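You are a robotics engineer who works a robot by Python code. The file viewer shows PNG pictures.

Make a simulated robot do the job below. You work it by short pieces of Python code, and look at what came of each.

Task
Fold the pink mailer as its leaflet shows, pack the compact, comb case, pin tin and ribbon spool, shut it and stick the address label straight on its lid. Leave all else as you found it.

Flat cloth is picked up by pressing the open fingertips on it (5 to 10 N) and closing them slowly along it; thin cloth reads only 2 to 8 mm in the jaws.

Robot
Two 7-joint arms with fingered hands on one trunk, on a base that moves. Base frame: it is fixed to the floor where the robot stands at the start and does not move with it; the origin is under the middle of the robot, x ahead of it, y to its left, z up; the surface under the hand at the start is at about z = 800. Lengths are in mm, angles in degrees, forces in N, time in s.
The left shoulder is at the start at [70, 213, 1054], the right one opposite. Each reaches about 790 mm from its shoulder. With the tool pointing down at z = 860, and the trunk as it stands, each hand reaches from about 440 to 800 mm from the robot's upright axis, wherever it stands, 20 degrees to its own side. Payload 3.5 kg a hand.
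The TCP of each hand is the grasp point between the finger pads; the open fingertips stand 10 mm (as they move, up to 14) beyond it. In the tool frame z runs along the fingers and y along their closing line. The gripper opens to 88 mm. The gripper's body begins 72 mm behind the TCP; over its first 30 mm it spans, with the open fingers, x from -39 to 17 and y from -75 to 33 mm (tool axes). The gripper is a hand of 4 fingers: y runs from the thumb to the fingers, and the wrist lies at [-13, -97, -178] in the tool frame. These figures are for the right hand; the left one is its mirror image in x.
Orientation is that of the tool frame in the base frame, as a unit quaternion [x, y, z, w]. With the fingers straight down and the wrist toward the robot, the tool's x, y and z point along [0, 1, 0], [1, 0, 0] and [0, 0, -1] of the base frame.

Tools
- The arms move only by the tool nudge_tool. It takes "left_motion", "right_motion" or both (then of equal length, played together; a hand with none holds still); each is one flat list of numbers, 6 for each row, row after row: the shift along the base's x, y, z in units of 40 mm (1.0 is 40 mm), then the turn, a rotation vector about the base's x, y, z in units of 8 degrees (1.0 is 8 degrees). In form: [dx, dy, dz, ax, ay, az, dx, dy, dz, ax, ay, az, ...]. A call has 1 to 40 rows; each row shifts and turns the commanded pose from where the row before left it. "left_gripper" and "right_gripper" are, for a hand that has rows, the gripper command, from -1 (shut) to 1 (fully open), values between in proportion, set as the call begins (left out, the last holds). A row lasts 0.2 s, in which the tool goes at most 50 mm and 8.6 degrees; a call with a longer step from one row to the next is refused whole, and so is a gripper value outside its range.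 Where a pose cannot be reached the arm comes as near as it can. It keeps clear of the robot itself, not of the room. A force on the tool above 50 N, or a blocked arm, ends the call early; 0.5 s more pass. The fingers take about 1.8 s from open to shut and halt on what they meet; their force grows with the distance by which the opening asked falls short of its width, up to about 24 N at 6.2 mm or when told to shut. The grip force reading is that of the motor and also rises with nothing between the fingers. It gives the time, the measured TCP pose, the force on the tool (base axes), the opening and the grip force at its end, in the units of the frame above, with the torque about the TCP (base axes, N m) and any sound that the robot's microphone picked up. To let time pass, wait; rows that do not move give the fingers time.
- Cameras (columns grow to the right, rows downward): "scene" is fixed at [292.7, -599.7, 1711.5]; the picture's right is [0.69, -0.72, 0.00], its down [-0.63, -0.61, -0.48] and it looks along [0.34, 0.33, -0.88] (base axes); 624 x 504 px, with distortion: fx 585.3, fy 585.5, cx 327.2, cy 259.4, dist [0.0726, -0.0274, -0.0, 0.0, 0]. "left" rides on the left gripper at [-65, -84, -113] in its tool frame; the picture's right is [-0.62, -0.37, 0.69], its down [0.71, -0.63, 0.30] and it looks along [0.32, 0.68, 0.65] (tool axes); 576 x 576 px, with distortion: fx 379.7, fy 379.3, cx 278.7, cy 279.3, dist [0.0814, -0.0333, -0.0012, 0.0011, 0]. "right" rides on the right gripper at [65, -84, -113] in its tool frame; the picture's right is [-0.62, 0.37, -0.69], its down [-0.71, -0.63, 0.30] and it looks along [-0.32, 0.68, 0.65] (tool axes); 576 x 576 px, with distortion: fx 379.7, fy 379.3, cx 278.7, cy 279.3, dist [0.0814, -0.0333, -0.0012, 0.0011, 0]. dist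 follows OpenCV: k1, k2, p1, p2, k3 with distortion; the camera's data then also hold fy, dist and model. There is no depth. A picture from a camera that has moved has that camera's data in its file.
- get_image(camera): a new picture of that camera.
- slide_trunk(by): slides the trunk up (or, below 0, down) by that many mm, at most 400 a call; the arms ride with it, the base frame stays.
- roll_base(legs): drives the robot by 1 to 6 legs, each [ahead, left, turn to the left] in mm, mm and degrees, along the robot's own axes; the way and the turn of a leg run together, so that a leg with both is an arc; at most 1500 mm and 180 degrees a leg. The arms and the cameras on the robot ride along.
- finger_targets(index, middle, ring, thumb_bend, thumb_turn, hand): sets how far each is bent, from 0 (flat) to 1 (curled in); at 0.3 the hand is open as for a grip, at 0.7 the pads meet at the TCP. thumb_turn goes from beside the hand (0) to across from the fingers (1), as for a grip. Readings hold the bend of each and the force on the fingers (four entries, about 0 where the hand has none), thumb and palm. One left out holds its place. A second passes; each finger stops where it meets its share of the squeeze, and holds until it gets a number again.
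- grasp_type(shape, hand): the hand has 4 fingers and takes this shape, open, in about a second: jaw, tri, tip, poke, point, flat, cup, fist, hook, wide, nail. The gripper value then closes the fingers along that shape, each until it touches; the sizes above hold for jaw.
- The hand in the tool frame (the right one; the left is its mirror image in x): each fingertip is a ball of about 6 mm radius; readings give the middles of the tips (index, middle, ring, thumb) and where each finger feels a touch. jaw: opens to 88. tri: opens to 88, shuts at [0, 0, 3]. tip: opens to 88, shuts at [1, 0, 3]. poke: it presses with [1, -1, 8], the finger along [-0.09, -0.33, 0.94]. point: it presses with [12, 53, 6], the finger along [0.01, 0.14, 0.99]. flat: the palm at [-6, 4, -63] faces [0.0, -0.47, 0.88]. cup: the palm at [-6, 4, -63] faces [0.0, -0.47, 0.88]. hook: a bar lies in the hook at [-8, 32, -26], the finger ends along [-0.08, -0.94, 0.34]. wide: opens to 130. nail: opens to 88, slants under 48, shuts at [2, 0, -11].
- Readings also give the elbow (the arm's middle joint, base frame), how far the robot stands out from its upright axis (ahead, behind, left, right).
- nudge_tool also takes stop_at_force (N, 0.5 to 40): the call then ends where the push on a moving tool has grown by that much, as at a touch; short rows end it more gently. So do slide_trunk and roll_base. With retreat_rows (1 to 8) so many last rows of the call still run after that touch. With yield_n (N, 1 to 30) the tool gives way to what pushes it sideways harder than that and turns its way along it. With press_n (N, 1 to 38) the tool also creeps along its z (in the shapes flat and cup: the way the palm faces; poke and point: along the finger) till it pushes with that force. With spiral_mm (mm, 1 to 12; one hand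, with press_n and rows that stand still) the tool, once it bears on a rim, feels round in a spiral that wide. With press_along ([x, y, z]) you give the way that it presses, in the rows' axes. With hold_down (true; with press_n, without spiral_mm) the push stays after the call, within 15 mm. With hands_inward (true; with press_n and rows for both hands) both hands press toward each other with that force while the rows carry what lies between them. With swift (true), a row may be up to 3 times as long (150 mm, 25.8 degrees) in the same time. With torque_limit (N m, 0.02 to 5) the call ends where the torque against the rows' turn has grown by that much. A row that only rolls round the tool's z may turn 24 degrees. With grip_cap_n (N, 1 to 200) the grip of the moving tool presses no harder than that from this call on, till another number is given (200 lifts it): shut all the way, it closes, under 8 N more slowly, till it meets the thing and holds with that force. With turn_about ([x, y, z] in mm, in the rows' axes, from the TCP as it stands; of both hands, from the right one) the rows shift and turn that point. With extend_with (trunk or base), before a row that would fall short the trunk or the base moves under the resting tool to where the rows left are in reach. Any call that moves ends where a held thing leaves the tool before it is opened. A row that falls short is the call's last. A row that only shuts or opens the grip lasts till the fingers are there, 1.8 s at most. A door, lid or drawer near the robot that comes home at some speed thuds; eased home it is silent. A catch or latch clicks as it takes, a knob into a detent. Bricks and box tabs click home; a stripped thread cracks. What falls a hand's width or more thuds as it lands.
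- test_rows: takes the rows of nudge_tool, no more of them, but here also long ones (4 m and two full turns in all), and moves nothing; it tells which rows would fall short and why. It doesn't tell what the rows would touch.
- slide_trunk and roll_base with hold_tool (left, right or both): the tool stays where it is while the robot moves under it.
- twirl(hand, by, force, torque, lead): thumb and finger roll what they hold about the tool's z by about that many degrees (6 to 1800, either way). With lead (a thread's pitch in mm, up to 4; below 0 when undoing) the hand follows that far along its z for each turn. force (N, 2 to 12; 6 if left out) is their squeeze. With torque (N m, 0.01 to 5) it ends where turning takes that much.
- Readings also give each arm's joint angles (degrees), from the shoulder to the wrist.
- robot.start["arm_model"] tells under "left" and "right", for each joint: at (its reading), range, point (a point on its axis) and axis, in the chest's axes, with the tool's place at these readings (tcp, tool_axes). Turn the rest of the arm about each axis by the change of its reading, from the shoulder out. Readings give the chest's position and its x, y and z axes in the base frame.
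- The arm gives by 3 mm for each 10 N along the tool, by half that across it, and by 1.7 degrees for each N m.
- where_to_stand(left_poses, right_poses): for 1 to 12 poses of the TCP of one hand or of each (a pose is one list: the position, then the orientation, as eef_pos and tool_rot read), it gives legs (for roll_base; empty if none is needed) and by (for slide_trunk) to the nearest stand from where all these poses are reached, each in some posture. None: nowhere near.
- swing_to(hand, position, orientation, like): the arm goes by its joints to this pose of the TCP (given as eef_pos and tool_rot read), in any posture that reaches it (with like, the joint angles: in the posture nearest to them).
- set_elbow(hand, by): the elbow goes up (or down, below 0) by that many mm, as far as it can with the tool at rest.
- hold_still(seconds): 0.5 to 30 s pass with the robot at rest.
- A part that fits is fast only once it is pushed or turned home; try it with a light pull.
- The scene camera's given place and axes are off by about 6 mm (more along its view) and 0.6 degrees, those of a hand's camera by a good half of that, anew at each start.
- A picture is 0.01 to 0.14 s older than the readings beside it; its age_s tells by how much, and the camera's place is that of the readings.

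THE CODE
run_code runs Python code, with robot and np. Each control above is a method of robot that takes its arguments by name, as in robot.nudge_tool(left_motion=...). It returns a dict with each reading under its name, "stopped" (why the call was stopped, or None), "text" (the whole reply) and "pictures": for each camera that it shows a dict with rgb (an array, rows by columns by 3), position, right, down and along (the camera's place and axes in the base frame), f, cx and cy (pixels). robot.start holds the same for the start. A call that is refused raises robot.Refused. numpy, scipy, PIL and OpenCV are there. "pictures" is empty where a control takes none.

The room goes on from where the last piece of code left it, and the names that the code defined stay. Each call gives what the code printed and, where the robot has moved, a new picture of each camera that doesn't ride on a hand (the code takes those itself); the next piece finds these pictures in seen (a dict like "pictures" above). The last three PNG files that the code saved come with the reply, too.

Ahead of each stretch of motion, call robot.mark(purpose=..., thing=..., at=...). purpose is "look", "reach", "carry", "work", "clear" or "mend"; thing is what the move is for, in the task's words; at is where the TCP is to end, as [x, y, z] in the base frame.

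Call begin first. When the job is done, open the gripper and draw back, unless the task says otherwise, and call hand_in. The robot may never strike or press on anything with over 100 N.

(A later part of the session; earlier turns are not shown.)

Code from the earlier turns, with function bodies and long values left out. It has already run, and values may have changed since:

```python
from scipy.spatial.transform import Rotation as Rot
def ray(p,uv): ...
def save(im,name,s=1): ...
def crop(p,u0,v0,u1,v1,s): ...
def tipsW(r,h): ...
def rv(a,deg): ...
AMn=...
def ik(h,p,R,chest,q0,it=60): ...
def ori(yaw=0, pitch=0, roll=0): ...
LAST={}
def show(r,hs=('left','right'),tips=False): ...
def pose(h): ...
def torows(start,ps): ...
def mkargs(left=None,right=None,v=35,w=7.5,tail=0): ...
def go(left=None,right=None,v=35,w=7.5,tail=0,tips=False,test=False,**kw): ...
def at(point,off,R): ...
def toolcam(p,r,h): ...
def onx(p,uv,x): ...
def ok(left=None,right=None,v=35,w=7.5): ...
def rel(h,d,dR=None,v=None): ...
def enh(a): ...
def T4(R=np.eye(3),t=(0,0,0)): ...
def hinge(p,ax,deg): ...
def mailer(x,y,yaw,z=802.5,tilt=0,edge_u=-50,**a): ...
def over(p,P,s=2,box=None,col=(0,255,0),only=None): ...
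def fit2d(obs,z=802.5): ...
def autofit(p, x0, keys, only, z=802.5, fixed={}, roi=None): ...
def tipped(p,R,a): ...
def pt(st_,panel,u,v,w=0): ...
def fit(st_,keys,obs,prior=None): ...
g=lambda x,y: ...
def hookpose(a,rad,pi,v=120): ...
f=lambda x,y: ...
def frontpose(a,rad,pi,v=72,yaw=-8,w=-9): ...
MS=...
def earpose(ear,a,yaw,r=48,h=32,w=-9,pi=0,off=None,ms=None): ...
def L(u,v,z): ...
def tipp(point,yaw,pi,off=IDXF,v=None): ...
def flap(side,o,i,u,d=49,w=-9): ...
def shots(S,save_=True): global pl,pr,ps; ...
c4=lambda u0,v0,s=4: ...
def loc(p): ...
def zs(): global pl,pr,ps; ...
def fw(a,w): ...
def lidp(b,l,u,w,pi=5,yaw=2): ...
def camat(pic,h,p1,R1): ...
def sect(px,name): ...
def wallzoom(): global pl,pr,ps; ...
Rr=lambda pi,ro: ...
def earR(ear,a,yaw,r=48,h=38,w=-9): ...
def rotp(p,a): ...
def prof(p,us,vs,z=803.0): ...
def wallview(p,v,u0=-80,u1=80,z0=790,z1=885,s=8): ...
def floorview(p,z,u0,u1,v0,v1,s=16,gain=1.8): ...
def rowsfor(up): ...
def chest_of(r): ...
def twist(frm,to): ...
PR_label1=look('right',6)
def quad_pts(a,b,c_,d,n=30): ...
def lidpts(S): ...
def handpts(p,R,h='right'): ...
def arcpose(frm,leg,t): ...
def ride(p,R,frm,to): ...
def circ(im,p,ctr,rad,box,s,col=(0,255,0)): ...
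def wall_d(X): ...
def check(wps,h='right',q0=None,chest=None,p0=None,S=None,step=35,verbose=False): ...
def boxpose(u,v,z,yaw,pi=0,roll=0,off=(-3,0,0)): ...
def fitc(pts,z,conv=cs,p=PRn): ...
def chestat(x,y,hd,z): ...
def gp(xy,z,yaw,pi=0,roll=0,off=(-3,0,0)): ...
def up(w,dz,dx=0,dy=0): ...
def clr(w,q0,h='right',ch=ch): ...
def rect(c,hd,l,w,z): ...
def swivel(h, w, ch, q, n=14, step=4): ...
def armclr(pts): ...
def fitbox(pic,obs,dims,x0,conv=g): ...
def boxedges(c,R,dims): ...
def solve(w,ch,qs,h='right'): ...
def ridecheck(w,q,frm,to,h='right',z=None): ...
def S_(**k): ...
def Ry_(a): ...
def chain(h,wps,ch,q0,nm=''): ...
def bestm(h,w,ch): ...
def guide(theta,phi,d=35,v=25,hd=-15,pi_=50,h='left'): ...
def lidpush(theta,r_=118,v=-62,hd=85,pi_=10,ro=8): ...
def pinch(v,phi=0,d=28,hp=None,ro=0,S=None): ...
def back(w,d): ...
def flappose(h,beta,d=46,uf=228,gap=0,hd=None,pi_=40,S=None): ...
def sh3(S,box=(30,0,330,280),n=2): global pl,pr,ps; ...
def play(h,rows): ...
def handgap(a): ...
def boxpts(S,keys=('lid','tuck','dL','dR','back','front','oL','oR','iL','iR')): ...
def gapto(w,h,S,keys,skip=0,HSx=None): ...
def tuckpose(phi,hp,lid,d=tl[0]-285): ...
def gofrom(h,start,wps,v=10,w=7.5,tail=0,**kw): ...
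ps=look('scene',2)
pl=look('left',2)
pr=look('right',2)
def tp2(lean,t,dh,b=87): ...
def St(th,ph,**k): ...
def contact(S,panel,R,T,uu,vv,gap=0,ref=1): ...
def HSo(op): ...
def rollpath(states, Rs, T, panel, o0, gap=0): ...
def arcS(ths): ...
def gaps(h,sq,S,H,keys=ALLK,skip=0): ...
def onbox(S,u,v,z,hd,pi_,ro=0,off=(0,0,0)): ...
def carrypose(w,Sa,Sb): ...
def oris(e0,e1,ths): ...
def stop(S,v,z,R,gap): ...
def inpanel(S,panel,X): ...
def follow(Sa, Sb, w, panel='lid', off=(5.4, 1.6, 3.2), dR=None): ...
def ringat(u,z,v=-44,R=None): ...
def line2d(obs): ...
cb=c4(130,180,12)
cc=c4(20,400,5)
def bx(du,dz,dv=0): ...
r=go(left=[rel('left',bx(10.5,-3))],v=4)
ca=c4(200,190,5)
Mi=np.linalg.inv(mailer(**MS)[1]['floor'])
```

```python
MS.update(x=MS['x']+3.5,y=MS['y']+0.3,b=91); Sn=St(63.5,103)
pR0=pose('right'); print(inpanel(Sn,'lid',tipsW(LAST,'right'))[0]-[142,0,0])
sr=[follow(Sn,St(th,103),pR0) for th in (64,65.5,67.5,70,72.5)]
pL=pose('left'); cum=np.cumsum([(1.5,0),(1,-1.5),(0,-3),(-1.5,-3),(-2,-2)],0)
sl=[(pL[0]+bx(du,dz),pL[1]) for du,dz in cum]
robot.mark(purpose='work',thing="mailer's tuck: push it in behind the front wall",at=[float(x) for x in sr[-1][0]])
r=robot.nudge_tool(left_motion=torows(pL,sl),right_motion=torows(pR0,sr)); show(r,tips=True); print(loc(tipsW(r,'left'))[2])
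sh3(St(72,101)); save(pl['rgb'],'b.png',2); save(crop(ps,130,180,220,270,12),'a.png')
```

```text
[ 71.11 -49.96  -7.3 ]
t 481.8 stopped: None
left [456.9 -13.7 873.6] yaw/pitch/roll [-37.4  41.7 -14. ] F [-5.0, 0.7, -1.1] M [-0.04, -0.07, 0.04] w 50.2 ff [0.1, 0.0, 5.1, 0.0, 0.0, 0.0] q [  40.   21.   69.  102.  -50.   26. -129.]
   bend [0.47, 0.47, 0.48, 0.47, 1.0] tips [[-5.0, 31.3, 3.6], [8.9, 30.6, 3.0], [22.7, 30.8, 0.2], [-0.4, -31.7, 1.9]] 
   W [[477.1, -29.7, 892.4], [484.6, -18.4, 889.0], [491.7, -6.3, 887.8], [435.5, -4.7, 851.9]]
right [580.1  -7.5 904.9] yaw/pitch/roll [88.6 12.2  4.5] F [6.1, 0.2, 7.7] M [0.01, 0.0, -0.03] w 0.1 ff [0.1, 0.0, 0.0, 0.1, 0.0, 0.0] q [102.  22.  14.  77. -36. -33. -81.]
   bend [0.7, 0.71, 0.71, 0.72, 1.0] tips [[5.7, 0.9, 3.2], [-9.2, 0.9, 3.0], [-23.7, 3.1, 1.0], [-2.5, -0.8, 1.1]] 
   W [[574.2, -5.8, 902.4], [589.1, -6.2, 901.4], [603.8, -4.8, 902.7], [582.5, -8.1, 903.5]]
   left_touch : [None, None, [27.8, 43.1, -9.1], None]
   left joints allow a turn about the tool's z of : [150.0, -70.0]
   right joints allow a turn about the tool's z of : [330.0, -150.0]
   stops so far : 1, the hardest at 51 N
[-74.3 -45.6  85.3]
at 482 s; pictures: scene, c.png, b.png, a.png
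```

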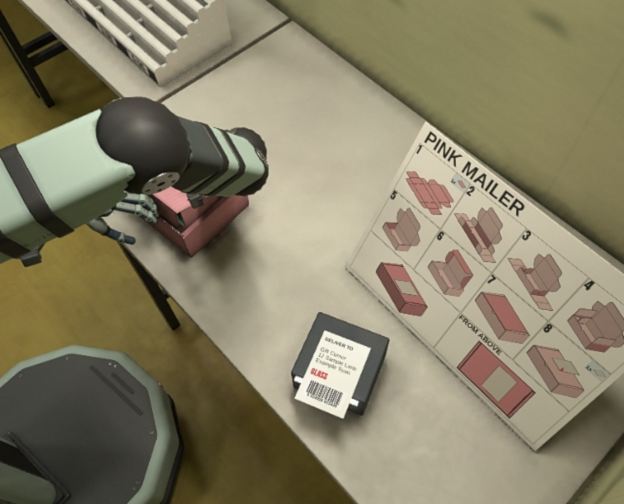

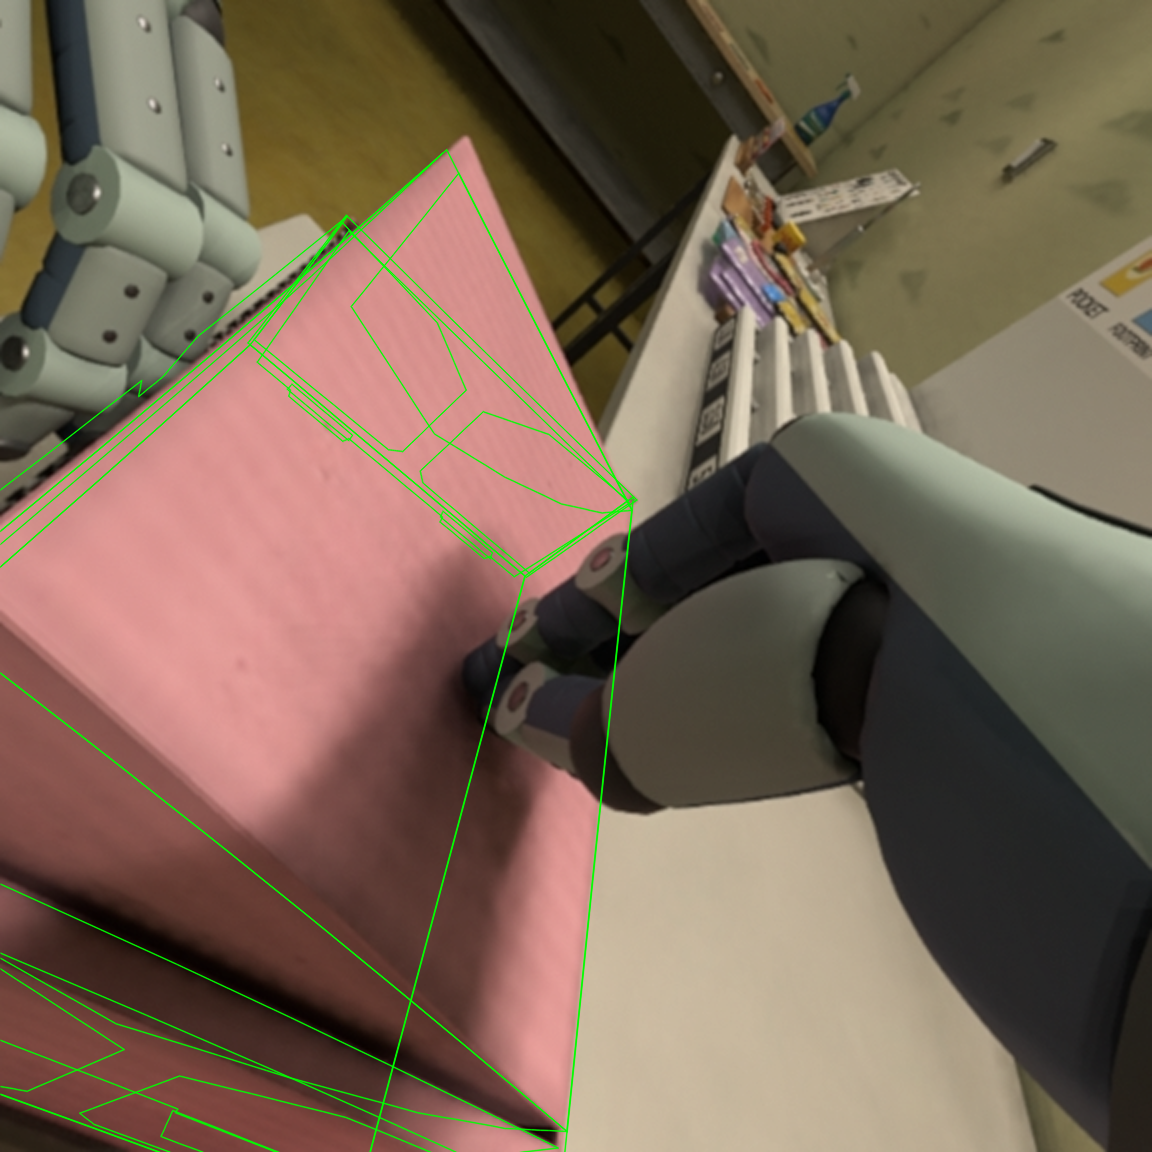

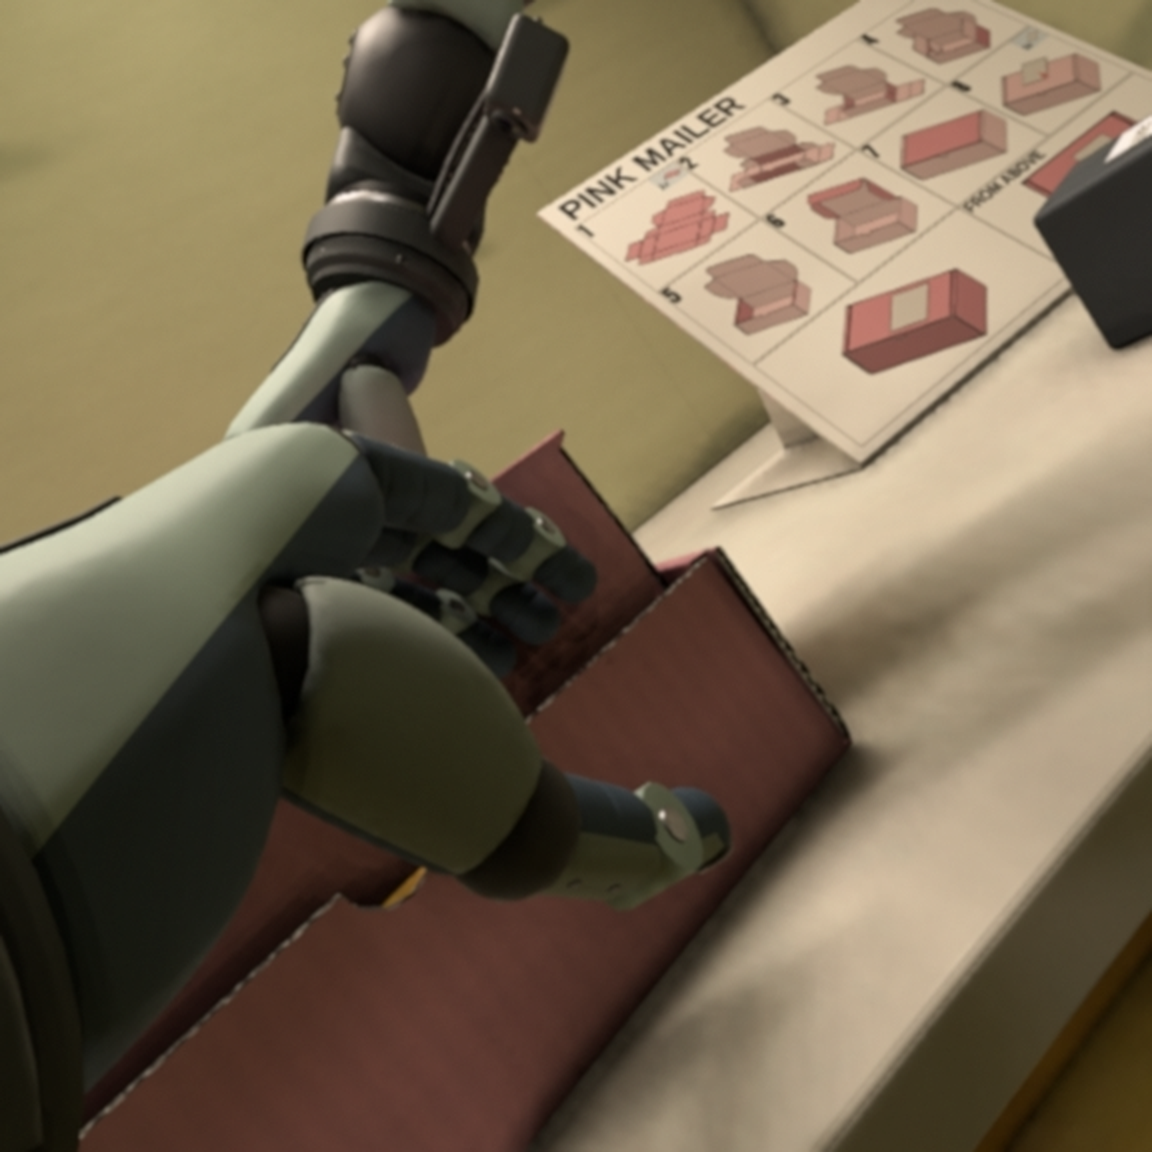

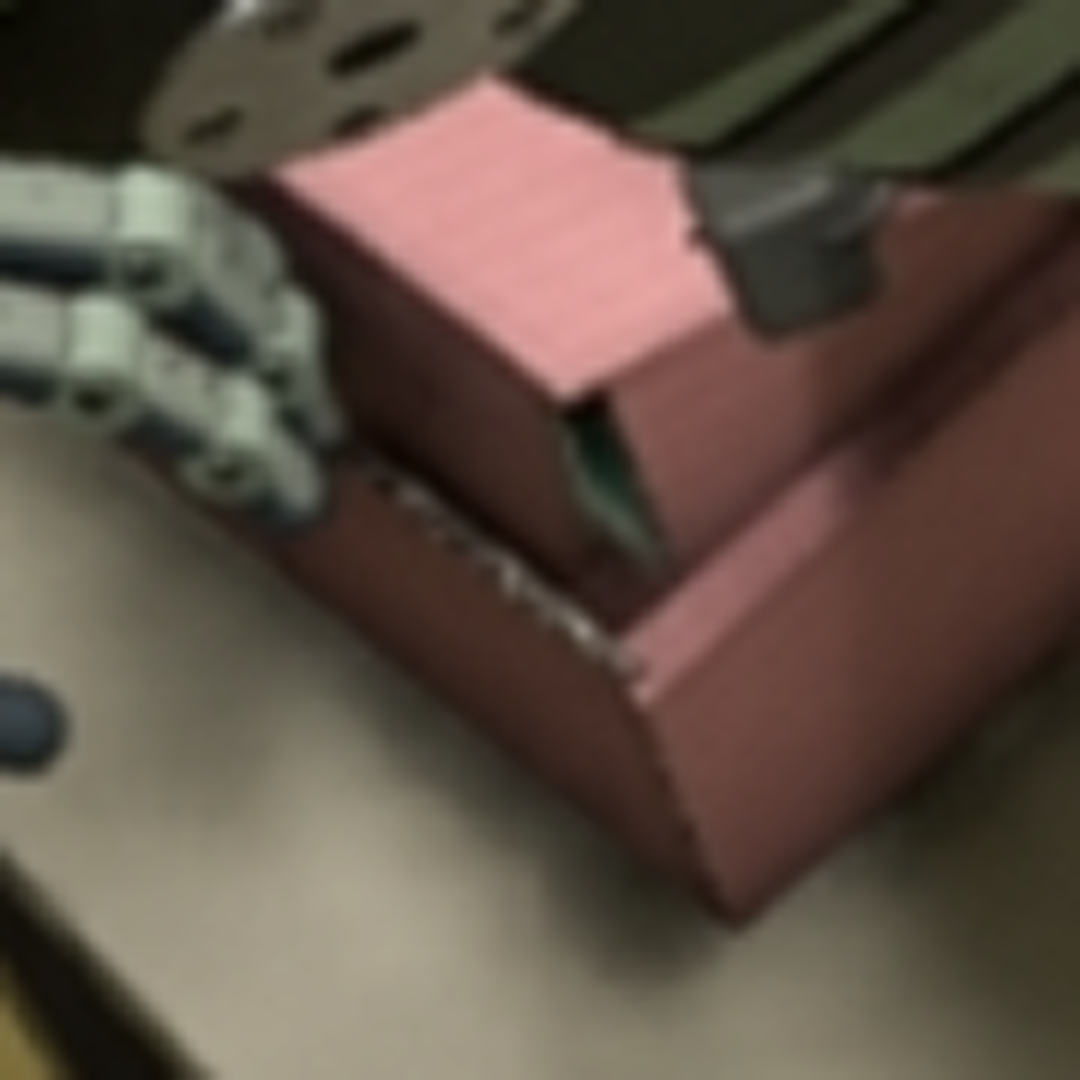

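```python
Sn=St(69.5,103); pR0=pose('right')
thsd=(72,76,80.5,85,88.5,91)
sr=[follow(Sn,St(th,95),pR0,dR=rv(pR0[1][:,1]*[1,1,0],-8*(i+1)/6)) for i,th in enumerate(thsd)]
print((np.array(LAST['right_fingertips'])@sr[-1][1].T+sr[-1][0]).round(1))
pL=pose('left'); sl=[(pL[0]+bx(du,dz,dv),pL[1]) for du,dz,dv in ((-3,0,0),(-9,1,1),(-16,4,4),(-22,8,8),(-27,12,12),(-30,14,14))]
a=dict(left_motion=torows(pL,sl),right_motion=torows(pR0,sr)); t=robot.test_rows(**a)['text'][:22]; print(t,handgap(a))
assert 'every' in t
robot.mark(purpose='work',thing="mailer's lid: press it shut",at=[float(x) for x in sr[-1][0]])
r=robot.nudge_tool(**a); show(r,tips=True)
sh3(St(90,87)); save(pl['rgb'],'b.png',2); save(crop(ps,110,160,260,280,8),'a.png')
```

```text
[[567.   -6.4 876.5]
 [581.9  -6.8 877.6]
 [596.2  -5.4 880.9]
 [575.   -8.7 878.7]]
every row is in reach
 [70, 72, 75, 74, 74, 74]
t 484.0 stopped: None
left [428.4  -2.2 887. ] yaw/pitch/roll [-37.3  41.6 -14.1] F [0.2, -0.4, -1.1] M [0.0, 0.0, -0.02] w 49.7 ff [0.1, 0.0, 0.0, 0.0, 0.0, 0.1] q [  38.   24.   68.  109.  -55.   26. -137.]
   bend [0.47, 0.47, 0.47, 0.47, 1.0] tips [[-5.0, 31.3, 3.6], [8.9, 30.6, 3.0], [22.7, 30.8, 0.2], [-0.4, -31.7, 1.9]] 
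   W [[448.6, -18.2, 905.8], [456.1, -6.9, 902.4], [463.2, 5.2, 901.2], [407.0, 6.7, 865.3]]
right [570.8  -9.  877.6] yaw/pitch/roll [88.7 11.9 -3.2] F [1.2, -1.1, 8.1] M [-0.04, -0.05, 0.0] w 0.1 ff [0.0, 0.0, 0.1, 0.0, 0.1, 0.0] q [101.  21.  11.  83. -37. -22. -91.]
   bend [0.7, 0.71, 0.71, 0.72, 1.0] tips [[5.2, 2.7, 2.6], [-9.2, 0.9, 3.0], [-23.7, 3.1, 1.0], [-1.6, 0.5, 1.4]] 
   W [[565.8, -5.7, 875.3], [580.2, -7.7, 875.4], [594.5, -6.3, 878.6], [572.5, -8.3, 876.4]]
   left joints allow a turn about the tool's z of : [150.0, -70.0]
   right joints allow a turn about the tool's z of : [310.0, -140.0]
   stops so far : 1, the hardest at 51 N
at 484 s; pictures: scene, c.png, b.png, a.png
```

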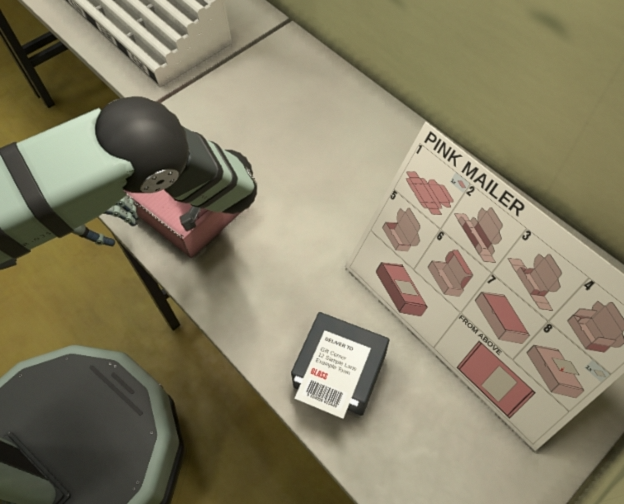

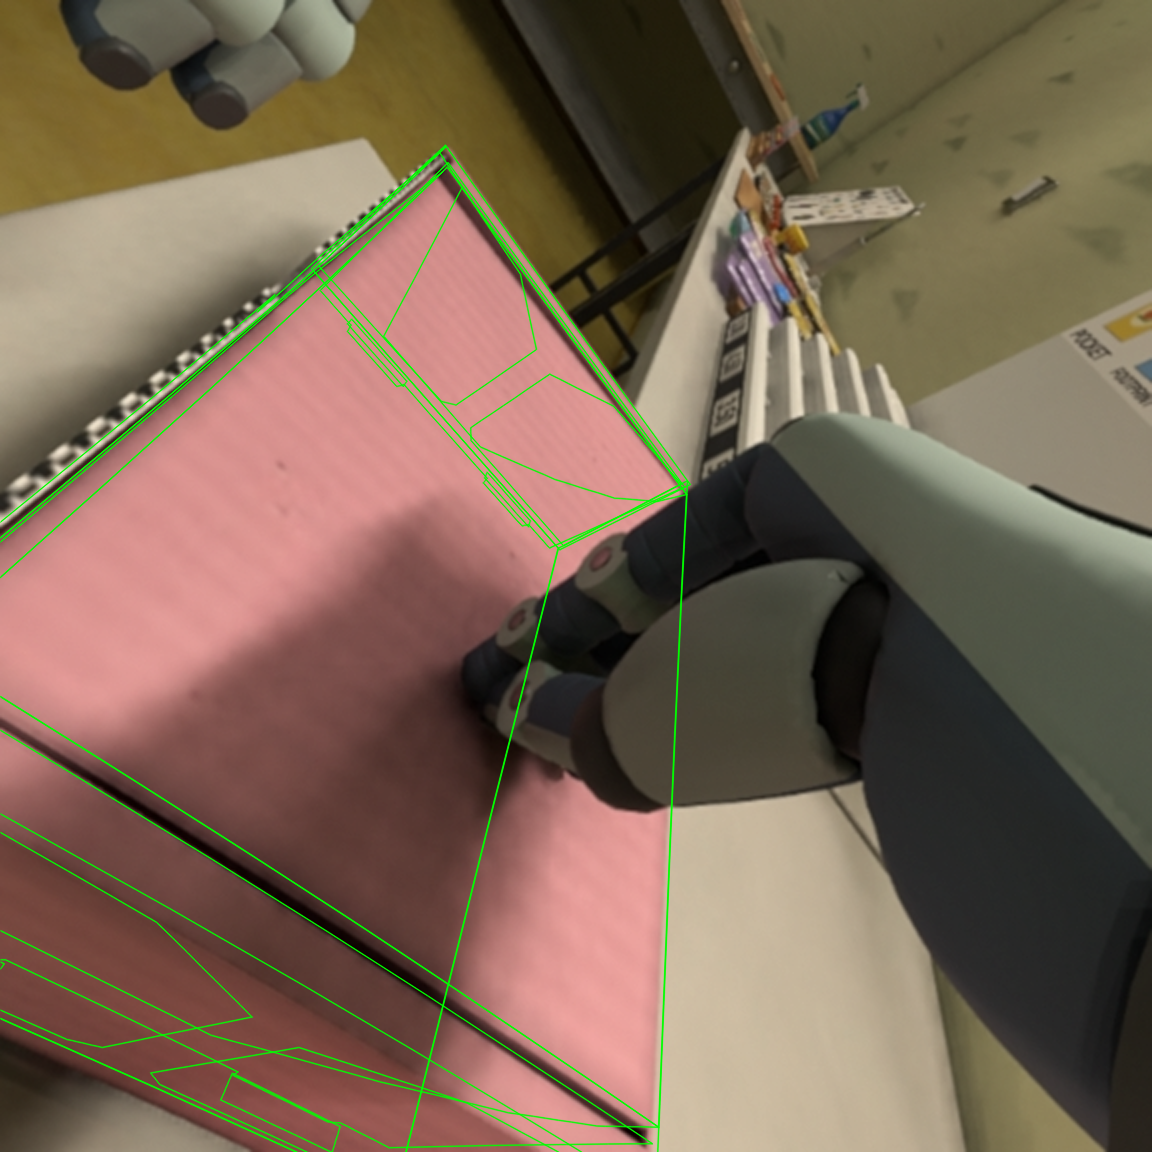

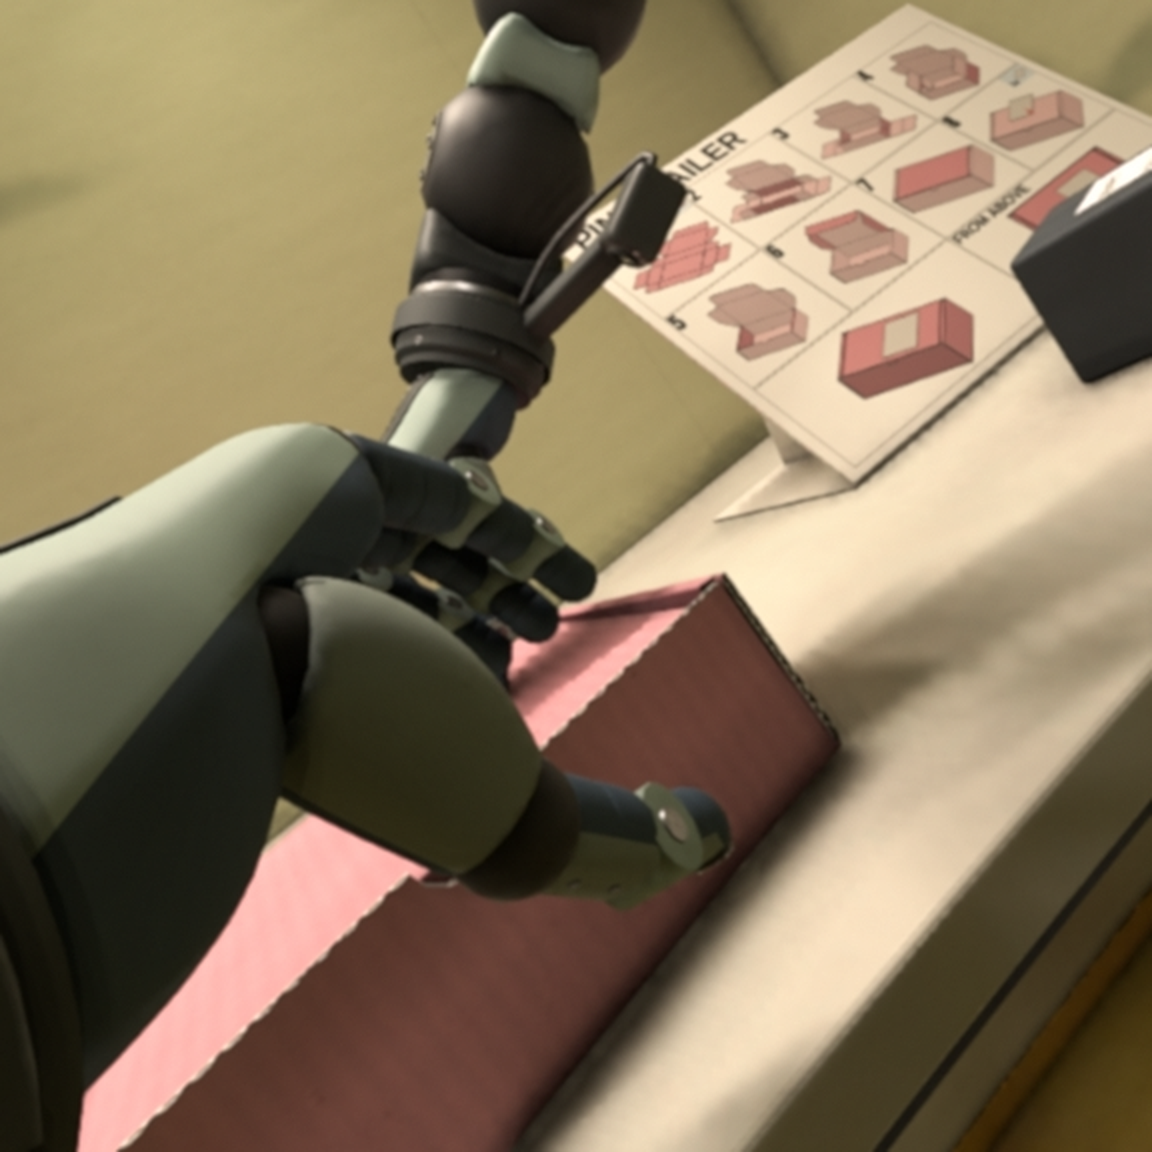

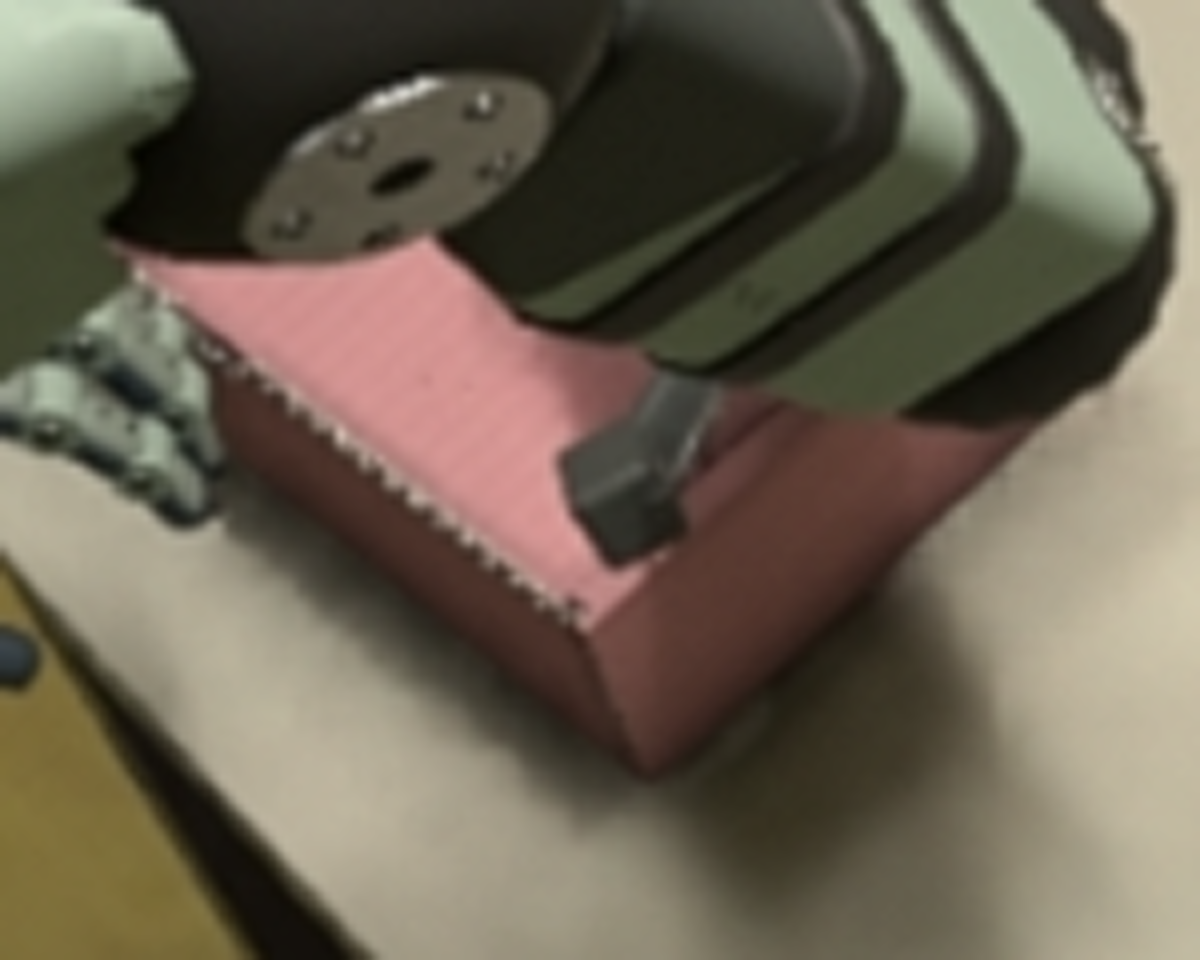

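```python
save(crop(seen['scene'] if 'rgb' in seen['scene'] else ps,280,300,410,430,8),'a.png')
save(PR_label1['rgb'],'b.png',2)
print(PR_label1['position'])
ch=chest_of(LAST)
def labR(yaw,slope,relh=0): return rv([0,0,1],yaw)@rv([0,1,0],slope)@ori(relh,90)
for relh in (0,15,25,35):
    for nm,p_,yw,sl_ in (('pick',np.array([455,-441,876.]),23,18),('lay',L(-47,-20,888),MS['yaw'],28)):
        R=labR(yw,sl_,relh); mg,q,pts=bestm('right',(p_,R),ch)
        print(relh,nm,round(mg),q.round(),pts[3].round(),pts[-2].round() if len(pts)>6 else '',robot.where_to_stand(right_poses=[[*map(float,p_),*map(float,Rot.from_matrix(R).as_quat())]])['text'][:120].replace('\n',' '))
```

```text
[ 355.08 -295.95 1103.6 ]
0 pick 1 [ 20.  46. -25.   8. -32. 114.  18.] [ 210. -353. 1054.] [ 277. -531.  839.] legs: [] by: -200.0
0 lay 8 [   6.   21.  104.   93.  -76.   -2. -162.] [ 194. -213.  964.] [316.  -8. 886.] legs: [] by: 0.0
15 pick -14 [ 21.  46. -22.   6.  -1. 110.  56.] [ 241. -341. 1053.] [ 297. -557.  859.] legs: [] by: -300.0
15 lay 21 [   5.   30.  108.   97.  -63.   -7. -148.] [ 193. -258.  980.] [328. -53. 882.] legs: [] by: 0.0
25 pick -19 [ 31.  44. -33.  18.   1. 114.  62.] [ 220. -357. 1062.] [ 314. -567.  877.] legs: [[0.0, -75.0, 0.0]] by: -200.0
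25 lay 31 [   5.   34.  112.   96.  -53.  -13. -138.] [ 193. -278.  990.] [342. -80. 876.] legs: [] by: 0.0
35 pick -29 [ 25.  49. -35.   3.  -1. 110.  64.] [ 250. -351. 1069.] [ 332. -574.  893.] legs: [[75.0, -75.0, 0.0]] by: -200.0
35 lay 34 [   8.   38.  110.   93.  -50.  -20. -127.] [ 207. -292. 1001.] [ 359. -105.  867.] legs: [] by: 0.0
at 484 s; pictures: scene, a.png, b.png
```

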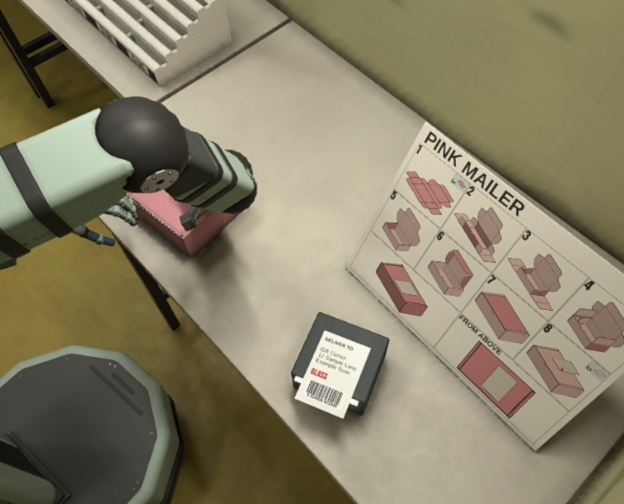

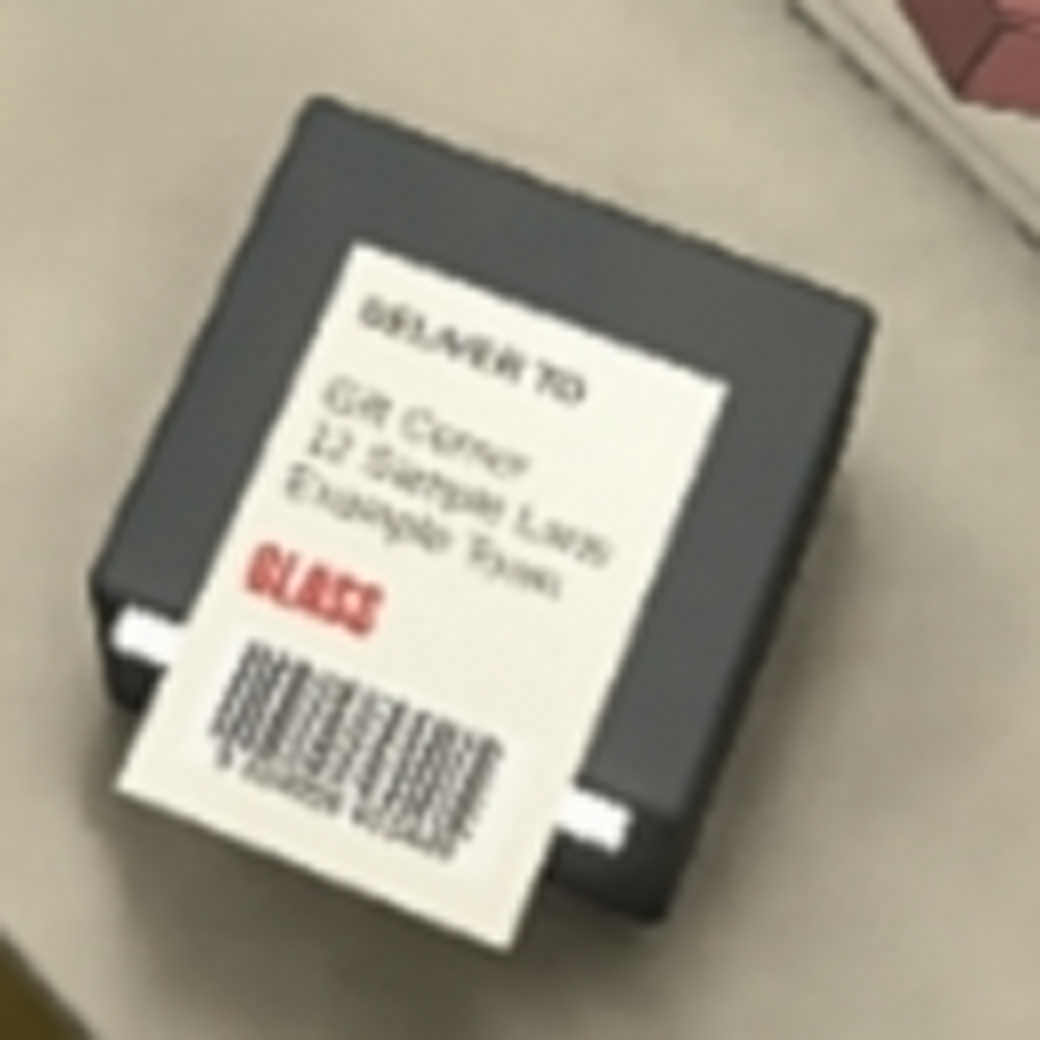

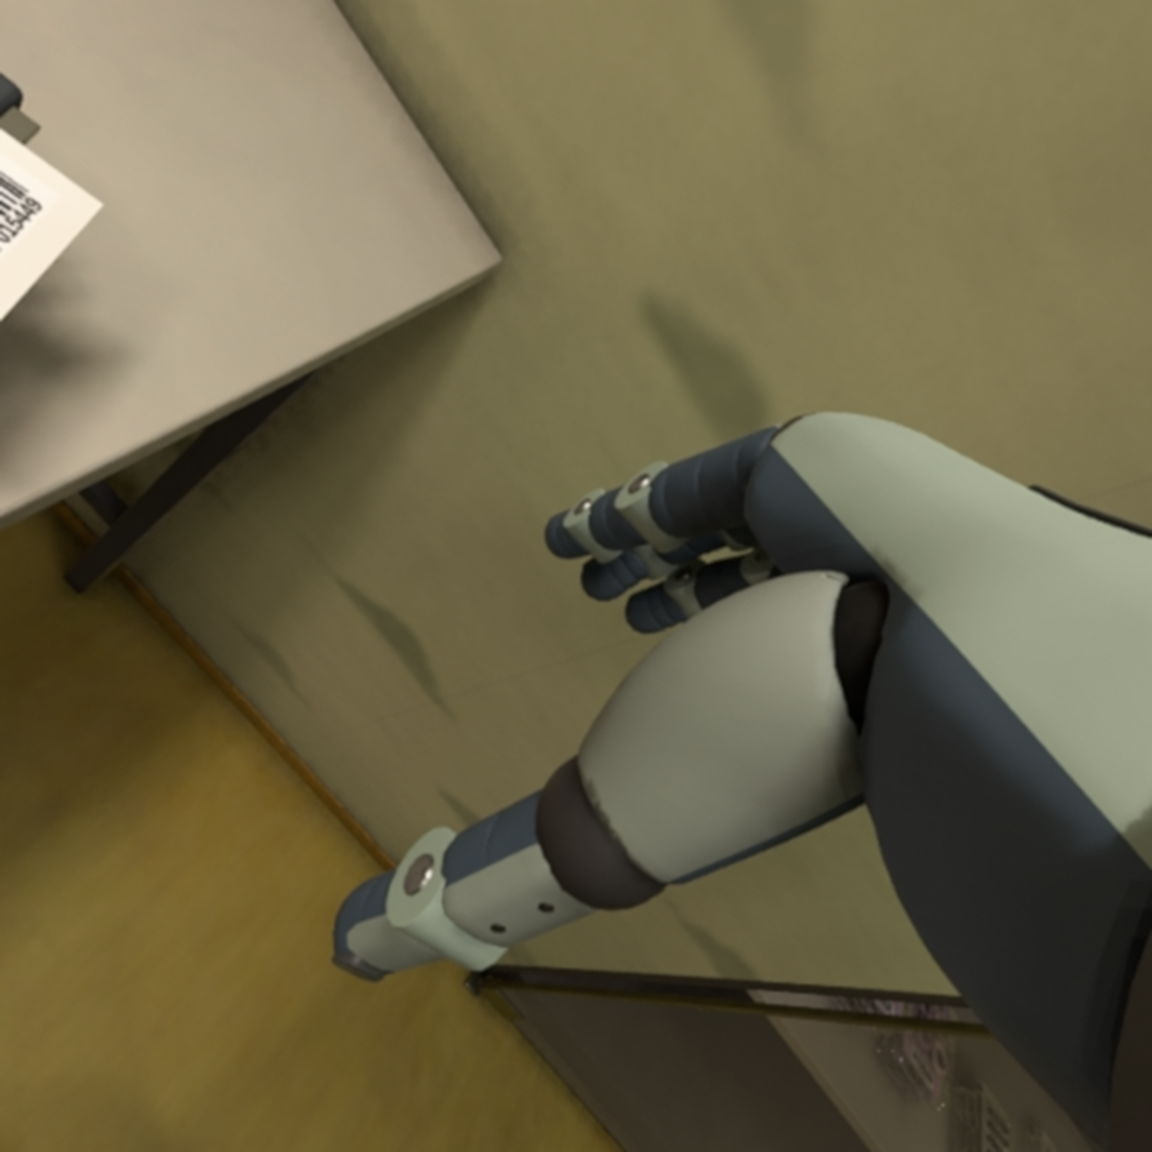

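```python
import time
t0=time.time()
seedsB=[[10,30,100,90,-60,0,-150],[20,40,0,60,0,80,0],[0,40,60,90,-30,30,-60],[20,50,60,60,-30,60,-50]]
def bm(h,w,ch):
    m=AMn[h]['rng']; best=(-999,None,None)
    for s in seedsB:
        q,ep,er,pts=ik(h,w[0],w[1],ch,np.array(s,float),it=60)
        if ep>2: continue
        for qq,pp in [(q,pts)]+swivel(h,w,ch,q,n=4,step=8):
            mg=np.minimum(qq-m[:,0],m[:,1]-qq).min()
            if mg>best[0]: best=(mg,qq,pp)
    return best
res=[]
for relh in (0,12):
  pk=(np.array([455,-441,876.]),labR(23,18,relh)); ly=(L(-47,-20,888),labR(MS['yaw'],28,relh))
  for bxx,byy,bh_ in ((65,70,4.4),(20,40,0),(20,0,-10),(0,-40,0),(30,30,-15),(-20,20,-8)):
    for z in (1246,1180,1110):
        ch=chestat(bxx,byy,bh_,z); a_=bm('right',pk,ch); b_=bm('right',ly,ch)
        print(relh,(bxx,byy,bh_,z),round(a_[0]),None if a_[1] is None else a_[1].round(),round(b_[0]),None if b_[1] is None else b_[1].round(),None if b_[1] is None else b_[2][3].round())
print(time.time()-t0)
```

```text
0 (65, 70, 4.4, 1246) 1 [ 19.  46. -25.   6. -35. 114.  16.] 9 [   3.   21.  108.   94.  -73.   -4. -163.] [ 186. -213.  962.]
0 (65, 70, 4.4, 1180) -999 None -999 None None
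0 (65, 70, 4.4, 1110) 21 [139. 126.  13.  71. -54. -61. -85.] -999 None None
0 (20, 40, 0, 1246) 4 [ 31.  41. -36.   6. -45. 108.   5.] 13 [  13.   12.  105.   81.  -69.    0. -159.] [ 168. -206.  962.]
0 (20, 40, 0, 1180) 2 [  5.  47. 145.  34. -81. -63. -64.] 4 [  23.   17.   94.   97.  -79.   13. -168.] [ 209. -230.  914.]
0 (20, 40, 0, 1110) 7 [ -9.  70. 139.  66. -77. -39. -75.] 1 [101.  -4.  30. 117.  -0. 114. -29.] [ 385. -140. 1144.]
0 (20, 0, -10, 1246) 5 [ 42.  30. -50.   7. -62. 106. -14.] 16 [  20.   -3.   95.   65.  -68.    2. -154.] [ 161. -198.  971.]
0 (20, 0, -10, 1180) 20 [ 12.  53. 127.  61. -60. -49. -92.] 7 [  26.    2.   90.   83.  -72.   14. -165.] [ 185. -225.  914.]
0 (20, 0, -10, 1110) 22 [ 12.  68. 125.  80. -57. -38. -95.] 9 [ 95. -13.  43. 104.  13. 106. -29.] [ 349. -187. 1117.]
0 (0, -40, 0, 1246) 7 [  7.  37. 140.  34. -75. -62. -79.] 14 [  17.   -5.  105.   63.  -69.   -1. -158.] [ 165. -201.  969.]
0 (0, -40, 0, 1180) 14 [ -1.  59. 130.  69. -70. -39. -92.] 7 [ 85. -14.  32.  91.  -1. 108. -35.] [ 352. -166. 1133.]
0 (0, -40, 0, 1110) 13 [ -8.  73. 134.  88. -69. -30. -96.] 6 [ 95.  -8.  41. 103.   1. 109. -40.] [ 363. -192. 1113.]
0 (30, 30, -15, 1246) 8 [ 43.  20. -29.  17.  40. 107.  79.] 17 [  21.    0.   90.   69.  -67.    3. -153.] [ 156. -195.  972.]
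0 (30, 30, -15, 1180) 23 [ 21.  47. 124.  49. -58. -57. -87.] 8 [  32.    4.   80.   85.  -76.   19. -160.] [ 196. -225.  927.]
0 (30, 30, -15, 1110) 29 [ 23.  63. 118.  72. -55. -43. -90.] 9 [ 95. -13.  45. 106.  28. 106. -17.] [ 341. -182. 1116.]
0 (-20, 20, -8, 1246) 12 [ 46.  27. -43.  17. -31. 103.  17.] 18 [  20.   -1.  105.   64.  -60.   -2. -154.] [ 133. -183.  972.]
0 (-20, 20, -8, 1180) 19 [ 20.  46. 128.  42. -62. -56. -82.] 13 [  29.    5.   95.   81.  -68.   15. -159.] [ 167. -218.  922.]
0 (-20, 20, -8, 1110) 26 [ 20.  63. 121.  68. -58. -40. -88.] 14 [ 96.  -9.  43. 101.  26. 101. -16.] [ 318. -178. 1121.]
12 (65, 70, 4.4, 1246) -999 None 19 [   4.   29.  108.   97.  -65.   -6. -152.] [ 193. -251.  976.]
12 (65, 70, 4.4, 1180) -999 None 12 [  10.   34.  102.  113.  -69.    3. -160.] [ 218. -275.  926.]
12 (65, 70, 4.4, 1110) 20 [148. 127.  20.  63. -31. -79. -89.] 1 [  26.   37.   86.  127.  -83.   15. -170.] [ 277. -283.  884.]
12 (20, 40, 0, 1246) -999 None 23 [  15.   20.  104.   86.  -61.   -2. -148.] [ 175. -246.  971.]
12 (20, 40, 0, 1180) -999 None 17 [  24.   25.   96.  101.  -67.   10. -154.] [ 207. -273.  926.]
12 (20, 40, 0, 1110) 2 [  6.  57. 144.  43. -82. -65. -50.] 9 [  29.   28.   95.  115.  -69.   20. -163.] [ 230. -284.  872.]
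12 (20, 0, -10, 1246) 5 [ 40.  24. -33.  13.  28. 110.  76.] 23 [  18.    5.  101.   74.  -54.   -4. -149.] [ 152. -237.  967.]
12 (20, 0, -10, 1180) 15 [ 22.  41. 132.  35. -68. -74. -68.] 21 [  29.   10.   89.   89.  -63.   12. -151.] [ 193. -270.  923.]
12 (20, 0, -10, 1110) 23 [ 20.  62. 121.  66. -61. -53. -78.] 14 [  40.   12.   83.  101.  -70.   26. -157.] [ 234. -285.  883.]
12 (0, -40, 0, 1246) 1 [ 30.  27. -10.   4.  59. 114. 102.] 23 [  18.    4.  105.   71.  -60.   -3. -149.] [ 172. -247.  967.]
12 (0, -40, 0, 1180) 11 [  4.  53. 136.  55. -69. -58. -77.] 17 [  27.   10.   94.   87.  -67.   13. -154.] [ 211. -275.  919.]
12 (0, -40, 0, 1110) 13 [  3.  70. 127.  75. -71. -42. -79.] 11 [101. -11.  33. 106.   8. 104. -17.] [ 358. -180. 1142.]
12 (30, 30, -15, 1246) -999 None 26 [  20.    7.   97.   75.  -53.   -4. -146.] [ 145. -231.  970.]
12 (30, 30, -15, 1180) 11 [ 27.  39. 136.  33. -47. -82. -82.] 22 [  32.   12.   85.   90.  -62.   12. -148.] [ 186. -266.  930.]
12 (30, 30, -15, 1110) 25 [ 28.  56. 122.  56. -56. -61. -76.] 18 [  41.   13.   81.  104.  -66.   25. -154.] [ 219. -283.  888.]
12 (-20, 20, -8, 1246) -999 None 30 [  23.    7.  102.   69.  -53.   -3. -142.] [ 143. -225.  977.]
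12 (-20, 20, -8, 1180) 6 [ 51.  34. -59.   8. -50. 107.  13.] 26 [  32.   13.   94.   85.  -58.   12. -146.] [ 172. -260.  931.]
12 (-20, 20, -8, 1110) 20 [ 25.  56. 127.  52. -57. -60. -74.] 20 [  43.   16.   87.   98.  -64.   26. -149.] [ 210. -281.  895.]
5.14652419090271
at 484 s; pictures: none, as the robot has not moved
```

```python
def bmL(w,ch):
    m=AMn['left']['rng']; best=(-999,None,None)
    for s in ([38,24,68,109,-55,26,-137],[90,30,20,100,-30,0,-90]):
        q,ep,er,pts=ik('left',w[0],w[1],ch,np.array(s,float),it=60)
        if ep>2: continue
        for qq,pp in [(q,pts)]+swivel('left',w,ch,q,n=3,step=8):
            mg=np.minimum(qq-m[:,0],m[:,1]-qq).min()
            if mg>best[0]: best=(mg,qq,pp)
    return best
out=[]; t0=time.time()
pL_=boxpose(35,-20,876,-70,20)
for relh in (0,8):
  pk=(np.array([452,-443,876.]),labR(23,22,relh)); ly=(L(-47,-20,888),labR(MS['yaw'],28,relh)); lyb=(ly[0]+bx(-45,0),ly[1])
  for bxx in (-60,-20,20):
   for byy in (-10,30,70):
    for bh_ in (-18,-10,-2):
      for z in (1190,1150):
        ch=chestat(bxx,byy,bh_,z); a_=bm('right',pk,ch)
        if a_[0]<12: continue
        b_=bm('right',ly,ch)
        if b_[0]<12: continue
        c_=bm('right',lyb,ch); d_=bmL(pL_,ch)
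        out.append((min(a_[0],b_[0],c_[0],d_[0]),relh,(bxx,byy,bh_,z),round(a_[0]),round(b_[0]),round(c_[0]),round(d_[0]),a_[1].round().tolist(),b_[1].round().tolist(),b_[2][3].round().tolist()))
for o in sorted(out,key=lambda o:-o[0])[:14]: print(o[1:])
print(time.time()-t0)
```

```text
(8, (-60, 30, -18, 1150), 25, 24, 23, 67, [44.0, 34.0, 122.0, 28.0, -27.0, -71.0, -97.0], [44.0, 1.0, 85.0, 72.0, -54.0, 19.0, -136.0], [146.0, -234.0, 938.0])
(8, (-60, -10, -10, 1190), 24, 22, 22, 60, [33.0, 37.0, 123.0, 29.0, -52.0, -66.0, -82.0], [39.0, -1.0, 86.0, 64.0, -61.0, 16.0, -136.0], [162.0, -232.0, 960.0])
(8, (-20, 30, -18, 1190), 20, 25, 22, 59, [38.0, 34.0, 127.0, 25.0, -31.0, -77.0, -97.0], [32.0, 2.0, 92.0, 75.0, -54.0, 9.0, -145.0], [139.0, -227.0, 940.0])
(8, (-20, 70, -18, 1150), 20, 28, 19, 56, [43.0, 37.0, 127.0, 22.0, -27.0, -80.0, -96.0], [39.0, 11.0, 89.0, 88.0, -55.0, 17.0, -144.0], [150.0, -240.0, 921.0])
(8, (-60, 30, -10, 1150), 23, 26, 19, 59, [36.0, 42.0, 124.0, 29.0, -50.0, -68.0, -78.0], [37.0, 9.0, 96.0, 82.0, -54.0, 17.0, -146.0], [150.0, -241.0, 916.0])
(8, (-60, -10, -10, 1150), 31, 24, 18, 63, [34.0, 50.0, 113.0, 49.0, -53.0, -52.0, -83.0], [36.0, 2.0, 96.0, 76.0, -55.0, 16.0, -148.0], [153.0, -243.0, 914.0])
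(8, (-20, -10, -18, 1190), 33, 18, 20, 59, [35.0, 38.0, 114.0, 38.0, -49.0, -62.0, -87.0], [31.0, -5.0, 91.0, 68.0, -55.0, 8.0, -147.0], [143.0, -229.0, 940.0])
(8, (-20, 30, -18, 1150), 33, 24, 18, 55, [39.0, 40.0, 114.0, 35.0, -51.0, -64.0, -79.0], [42.0, 4.0, 82.0, 82.0, -60.0, 21.0, -143.0], [170.0, -249.0, 927.0])
(8, (-20, -10, -18, 1150), 38, 20, 18, 55, [37.0, 48.0, 109.0, 56.0, -45.0, -52.0, -90.0], [33.0, -3.0, 92.0, 78.0, -55.0, 15.0, -151.0], [152.0, -244.0, 907.0])
(0, (-60, 70, -18, 1150), 21, 25, 18, 67, [45.0, 34.0, 126.0, 23.0, -26.0, -70.0, -102.0], [43.0, 3.0, 87.0, 75.0, -59.0, 22.0, -144.0], [138.0, -203.0, 932.0])
(8, (-60, -10, -2, 1190), 18, 23, 17, 45, [24.0, 43.0, 129.0, 29.0, -65.0, -65.0, -71.0], [32.0, 7.0, 98.0, 74.0, -61.0, 12.0, -146.0], [165.0, -241.0, 941.0])
(0, (-60, 70, -10, 1190), 18, 24, 17, 51, [55.0, 26.0, -45.0, 21.0, 6.0, 97.0, 57.0], [33.0, 8.0, 97.0, 75.0, -60.0, 13.0, -148.0], [134.0, -195.0, 944.0])
(0, (-60, 30, -18, 1150), 36, 19, 17, 67, [42.0, 39.0, 111.0, 38.0, -46.0, -53.0, -89.0], [42.0, -4.0, 85.0, 69.0, -61.0, 23.0, -145.0], [144.0, -206.0, 932.0])
(8, (-60, -10, -18, 1150), 37, 16, 21, 66, [42.0, 39.0, 110.0, 42.0, -43.0, -56.0, -89.0], [43.0, -7.0, 85.0, 66.0, -55.0, 19.0, -137.0], [149.0, -235.0, 936.0])
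17.973712682724
at 484 s; pictures: none, as the robot has not moved
```

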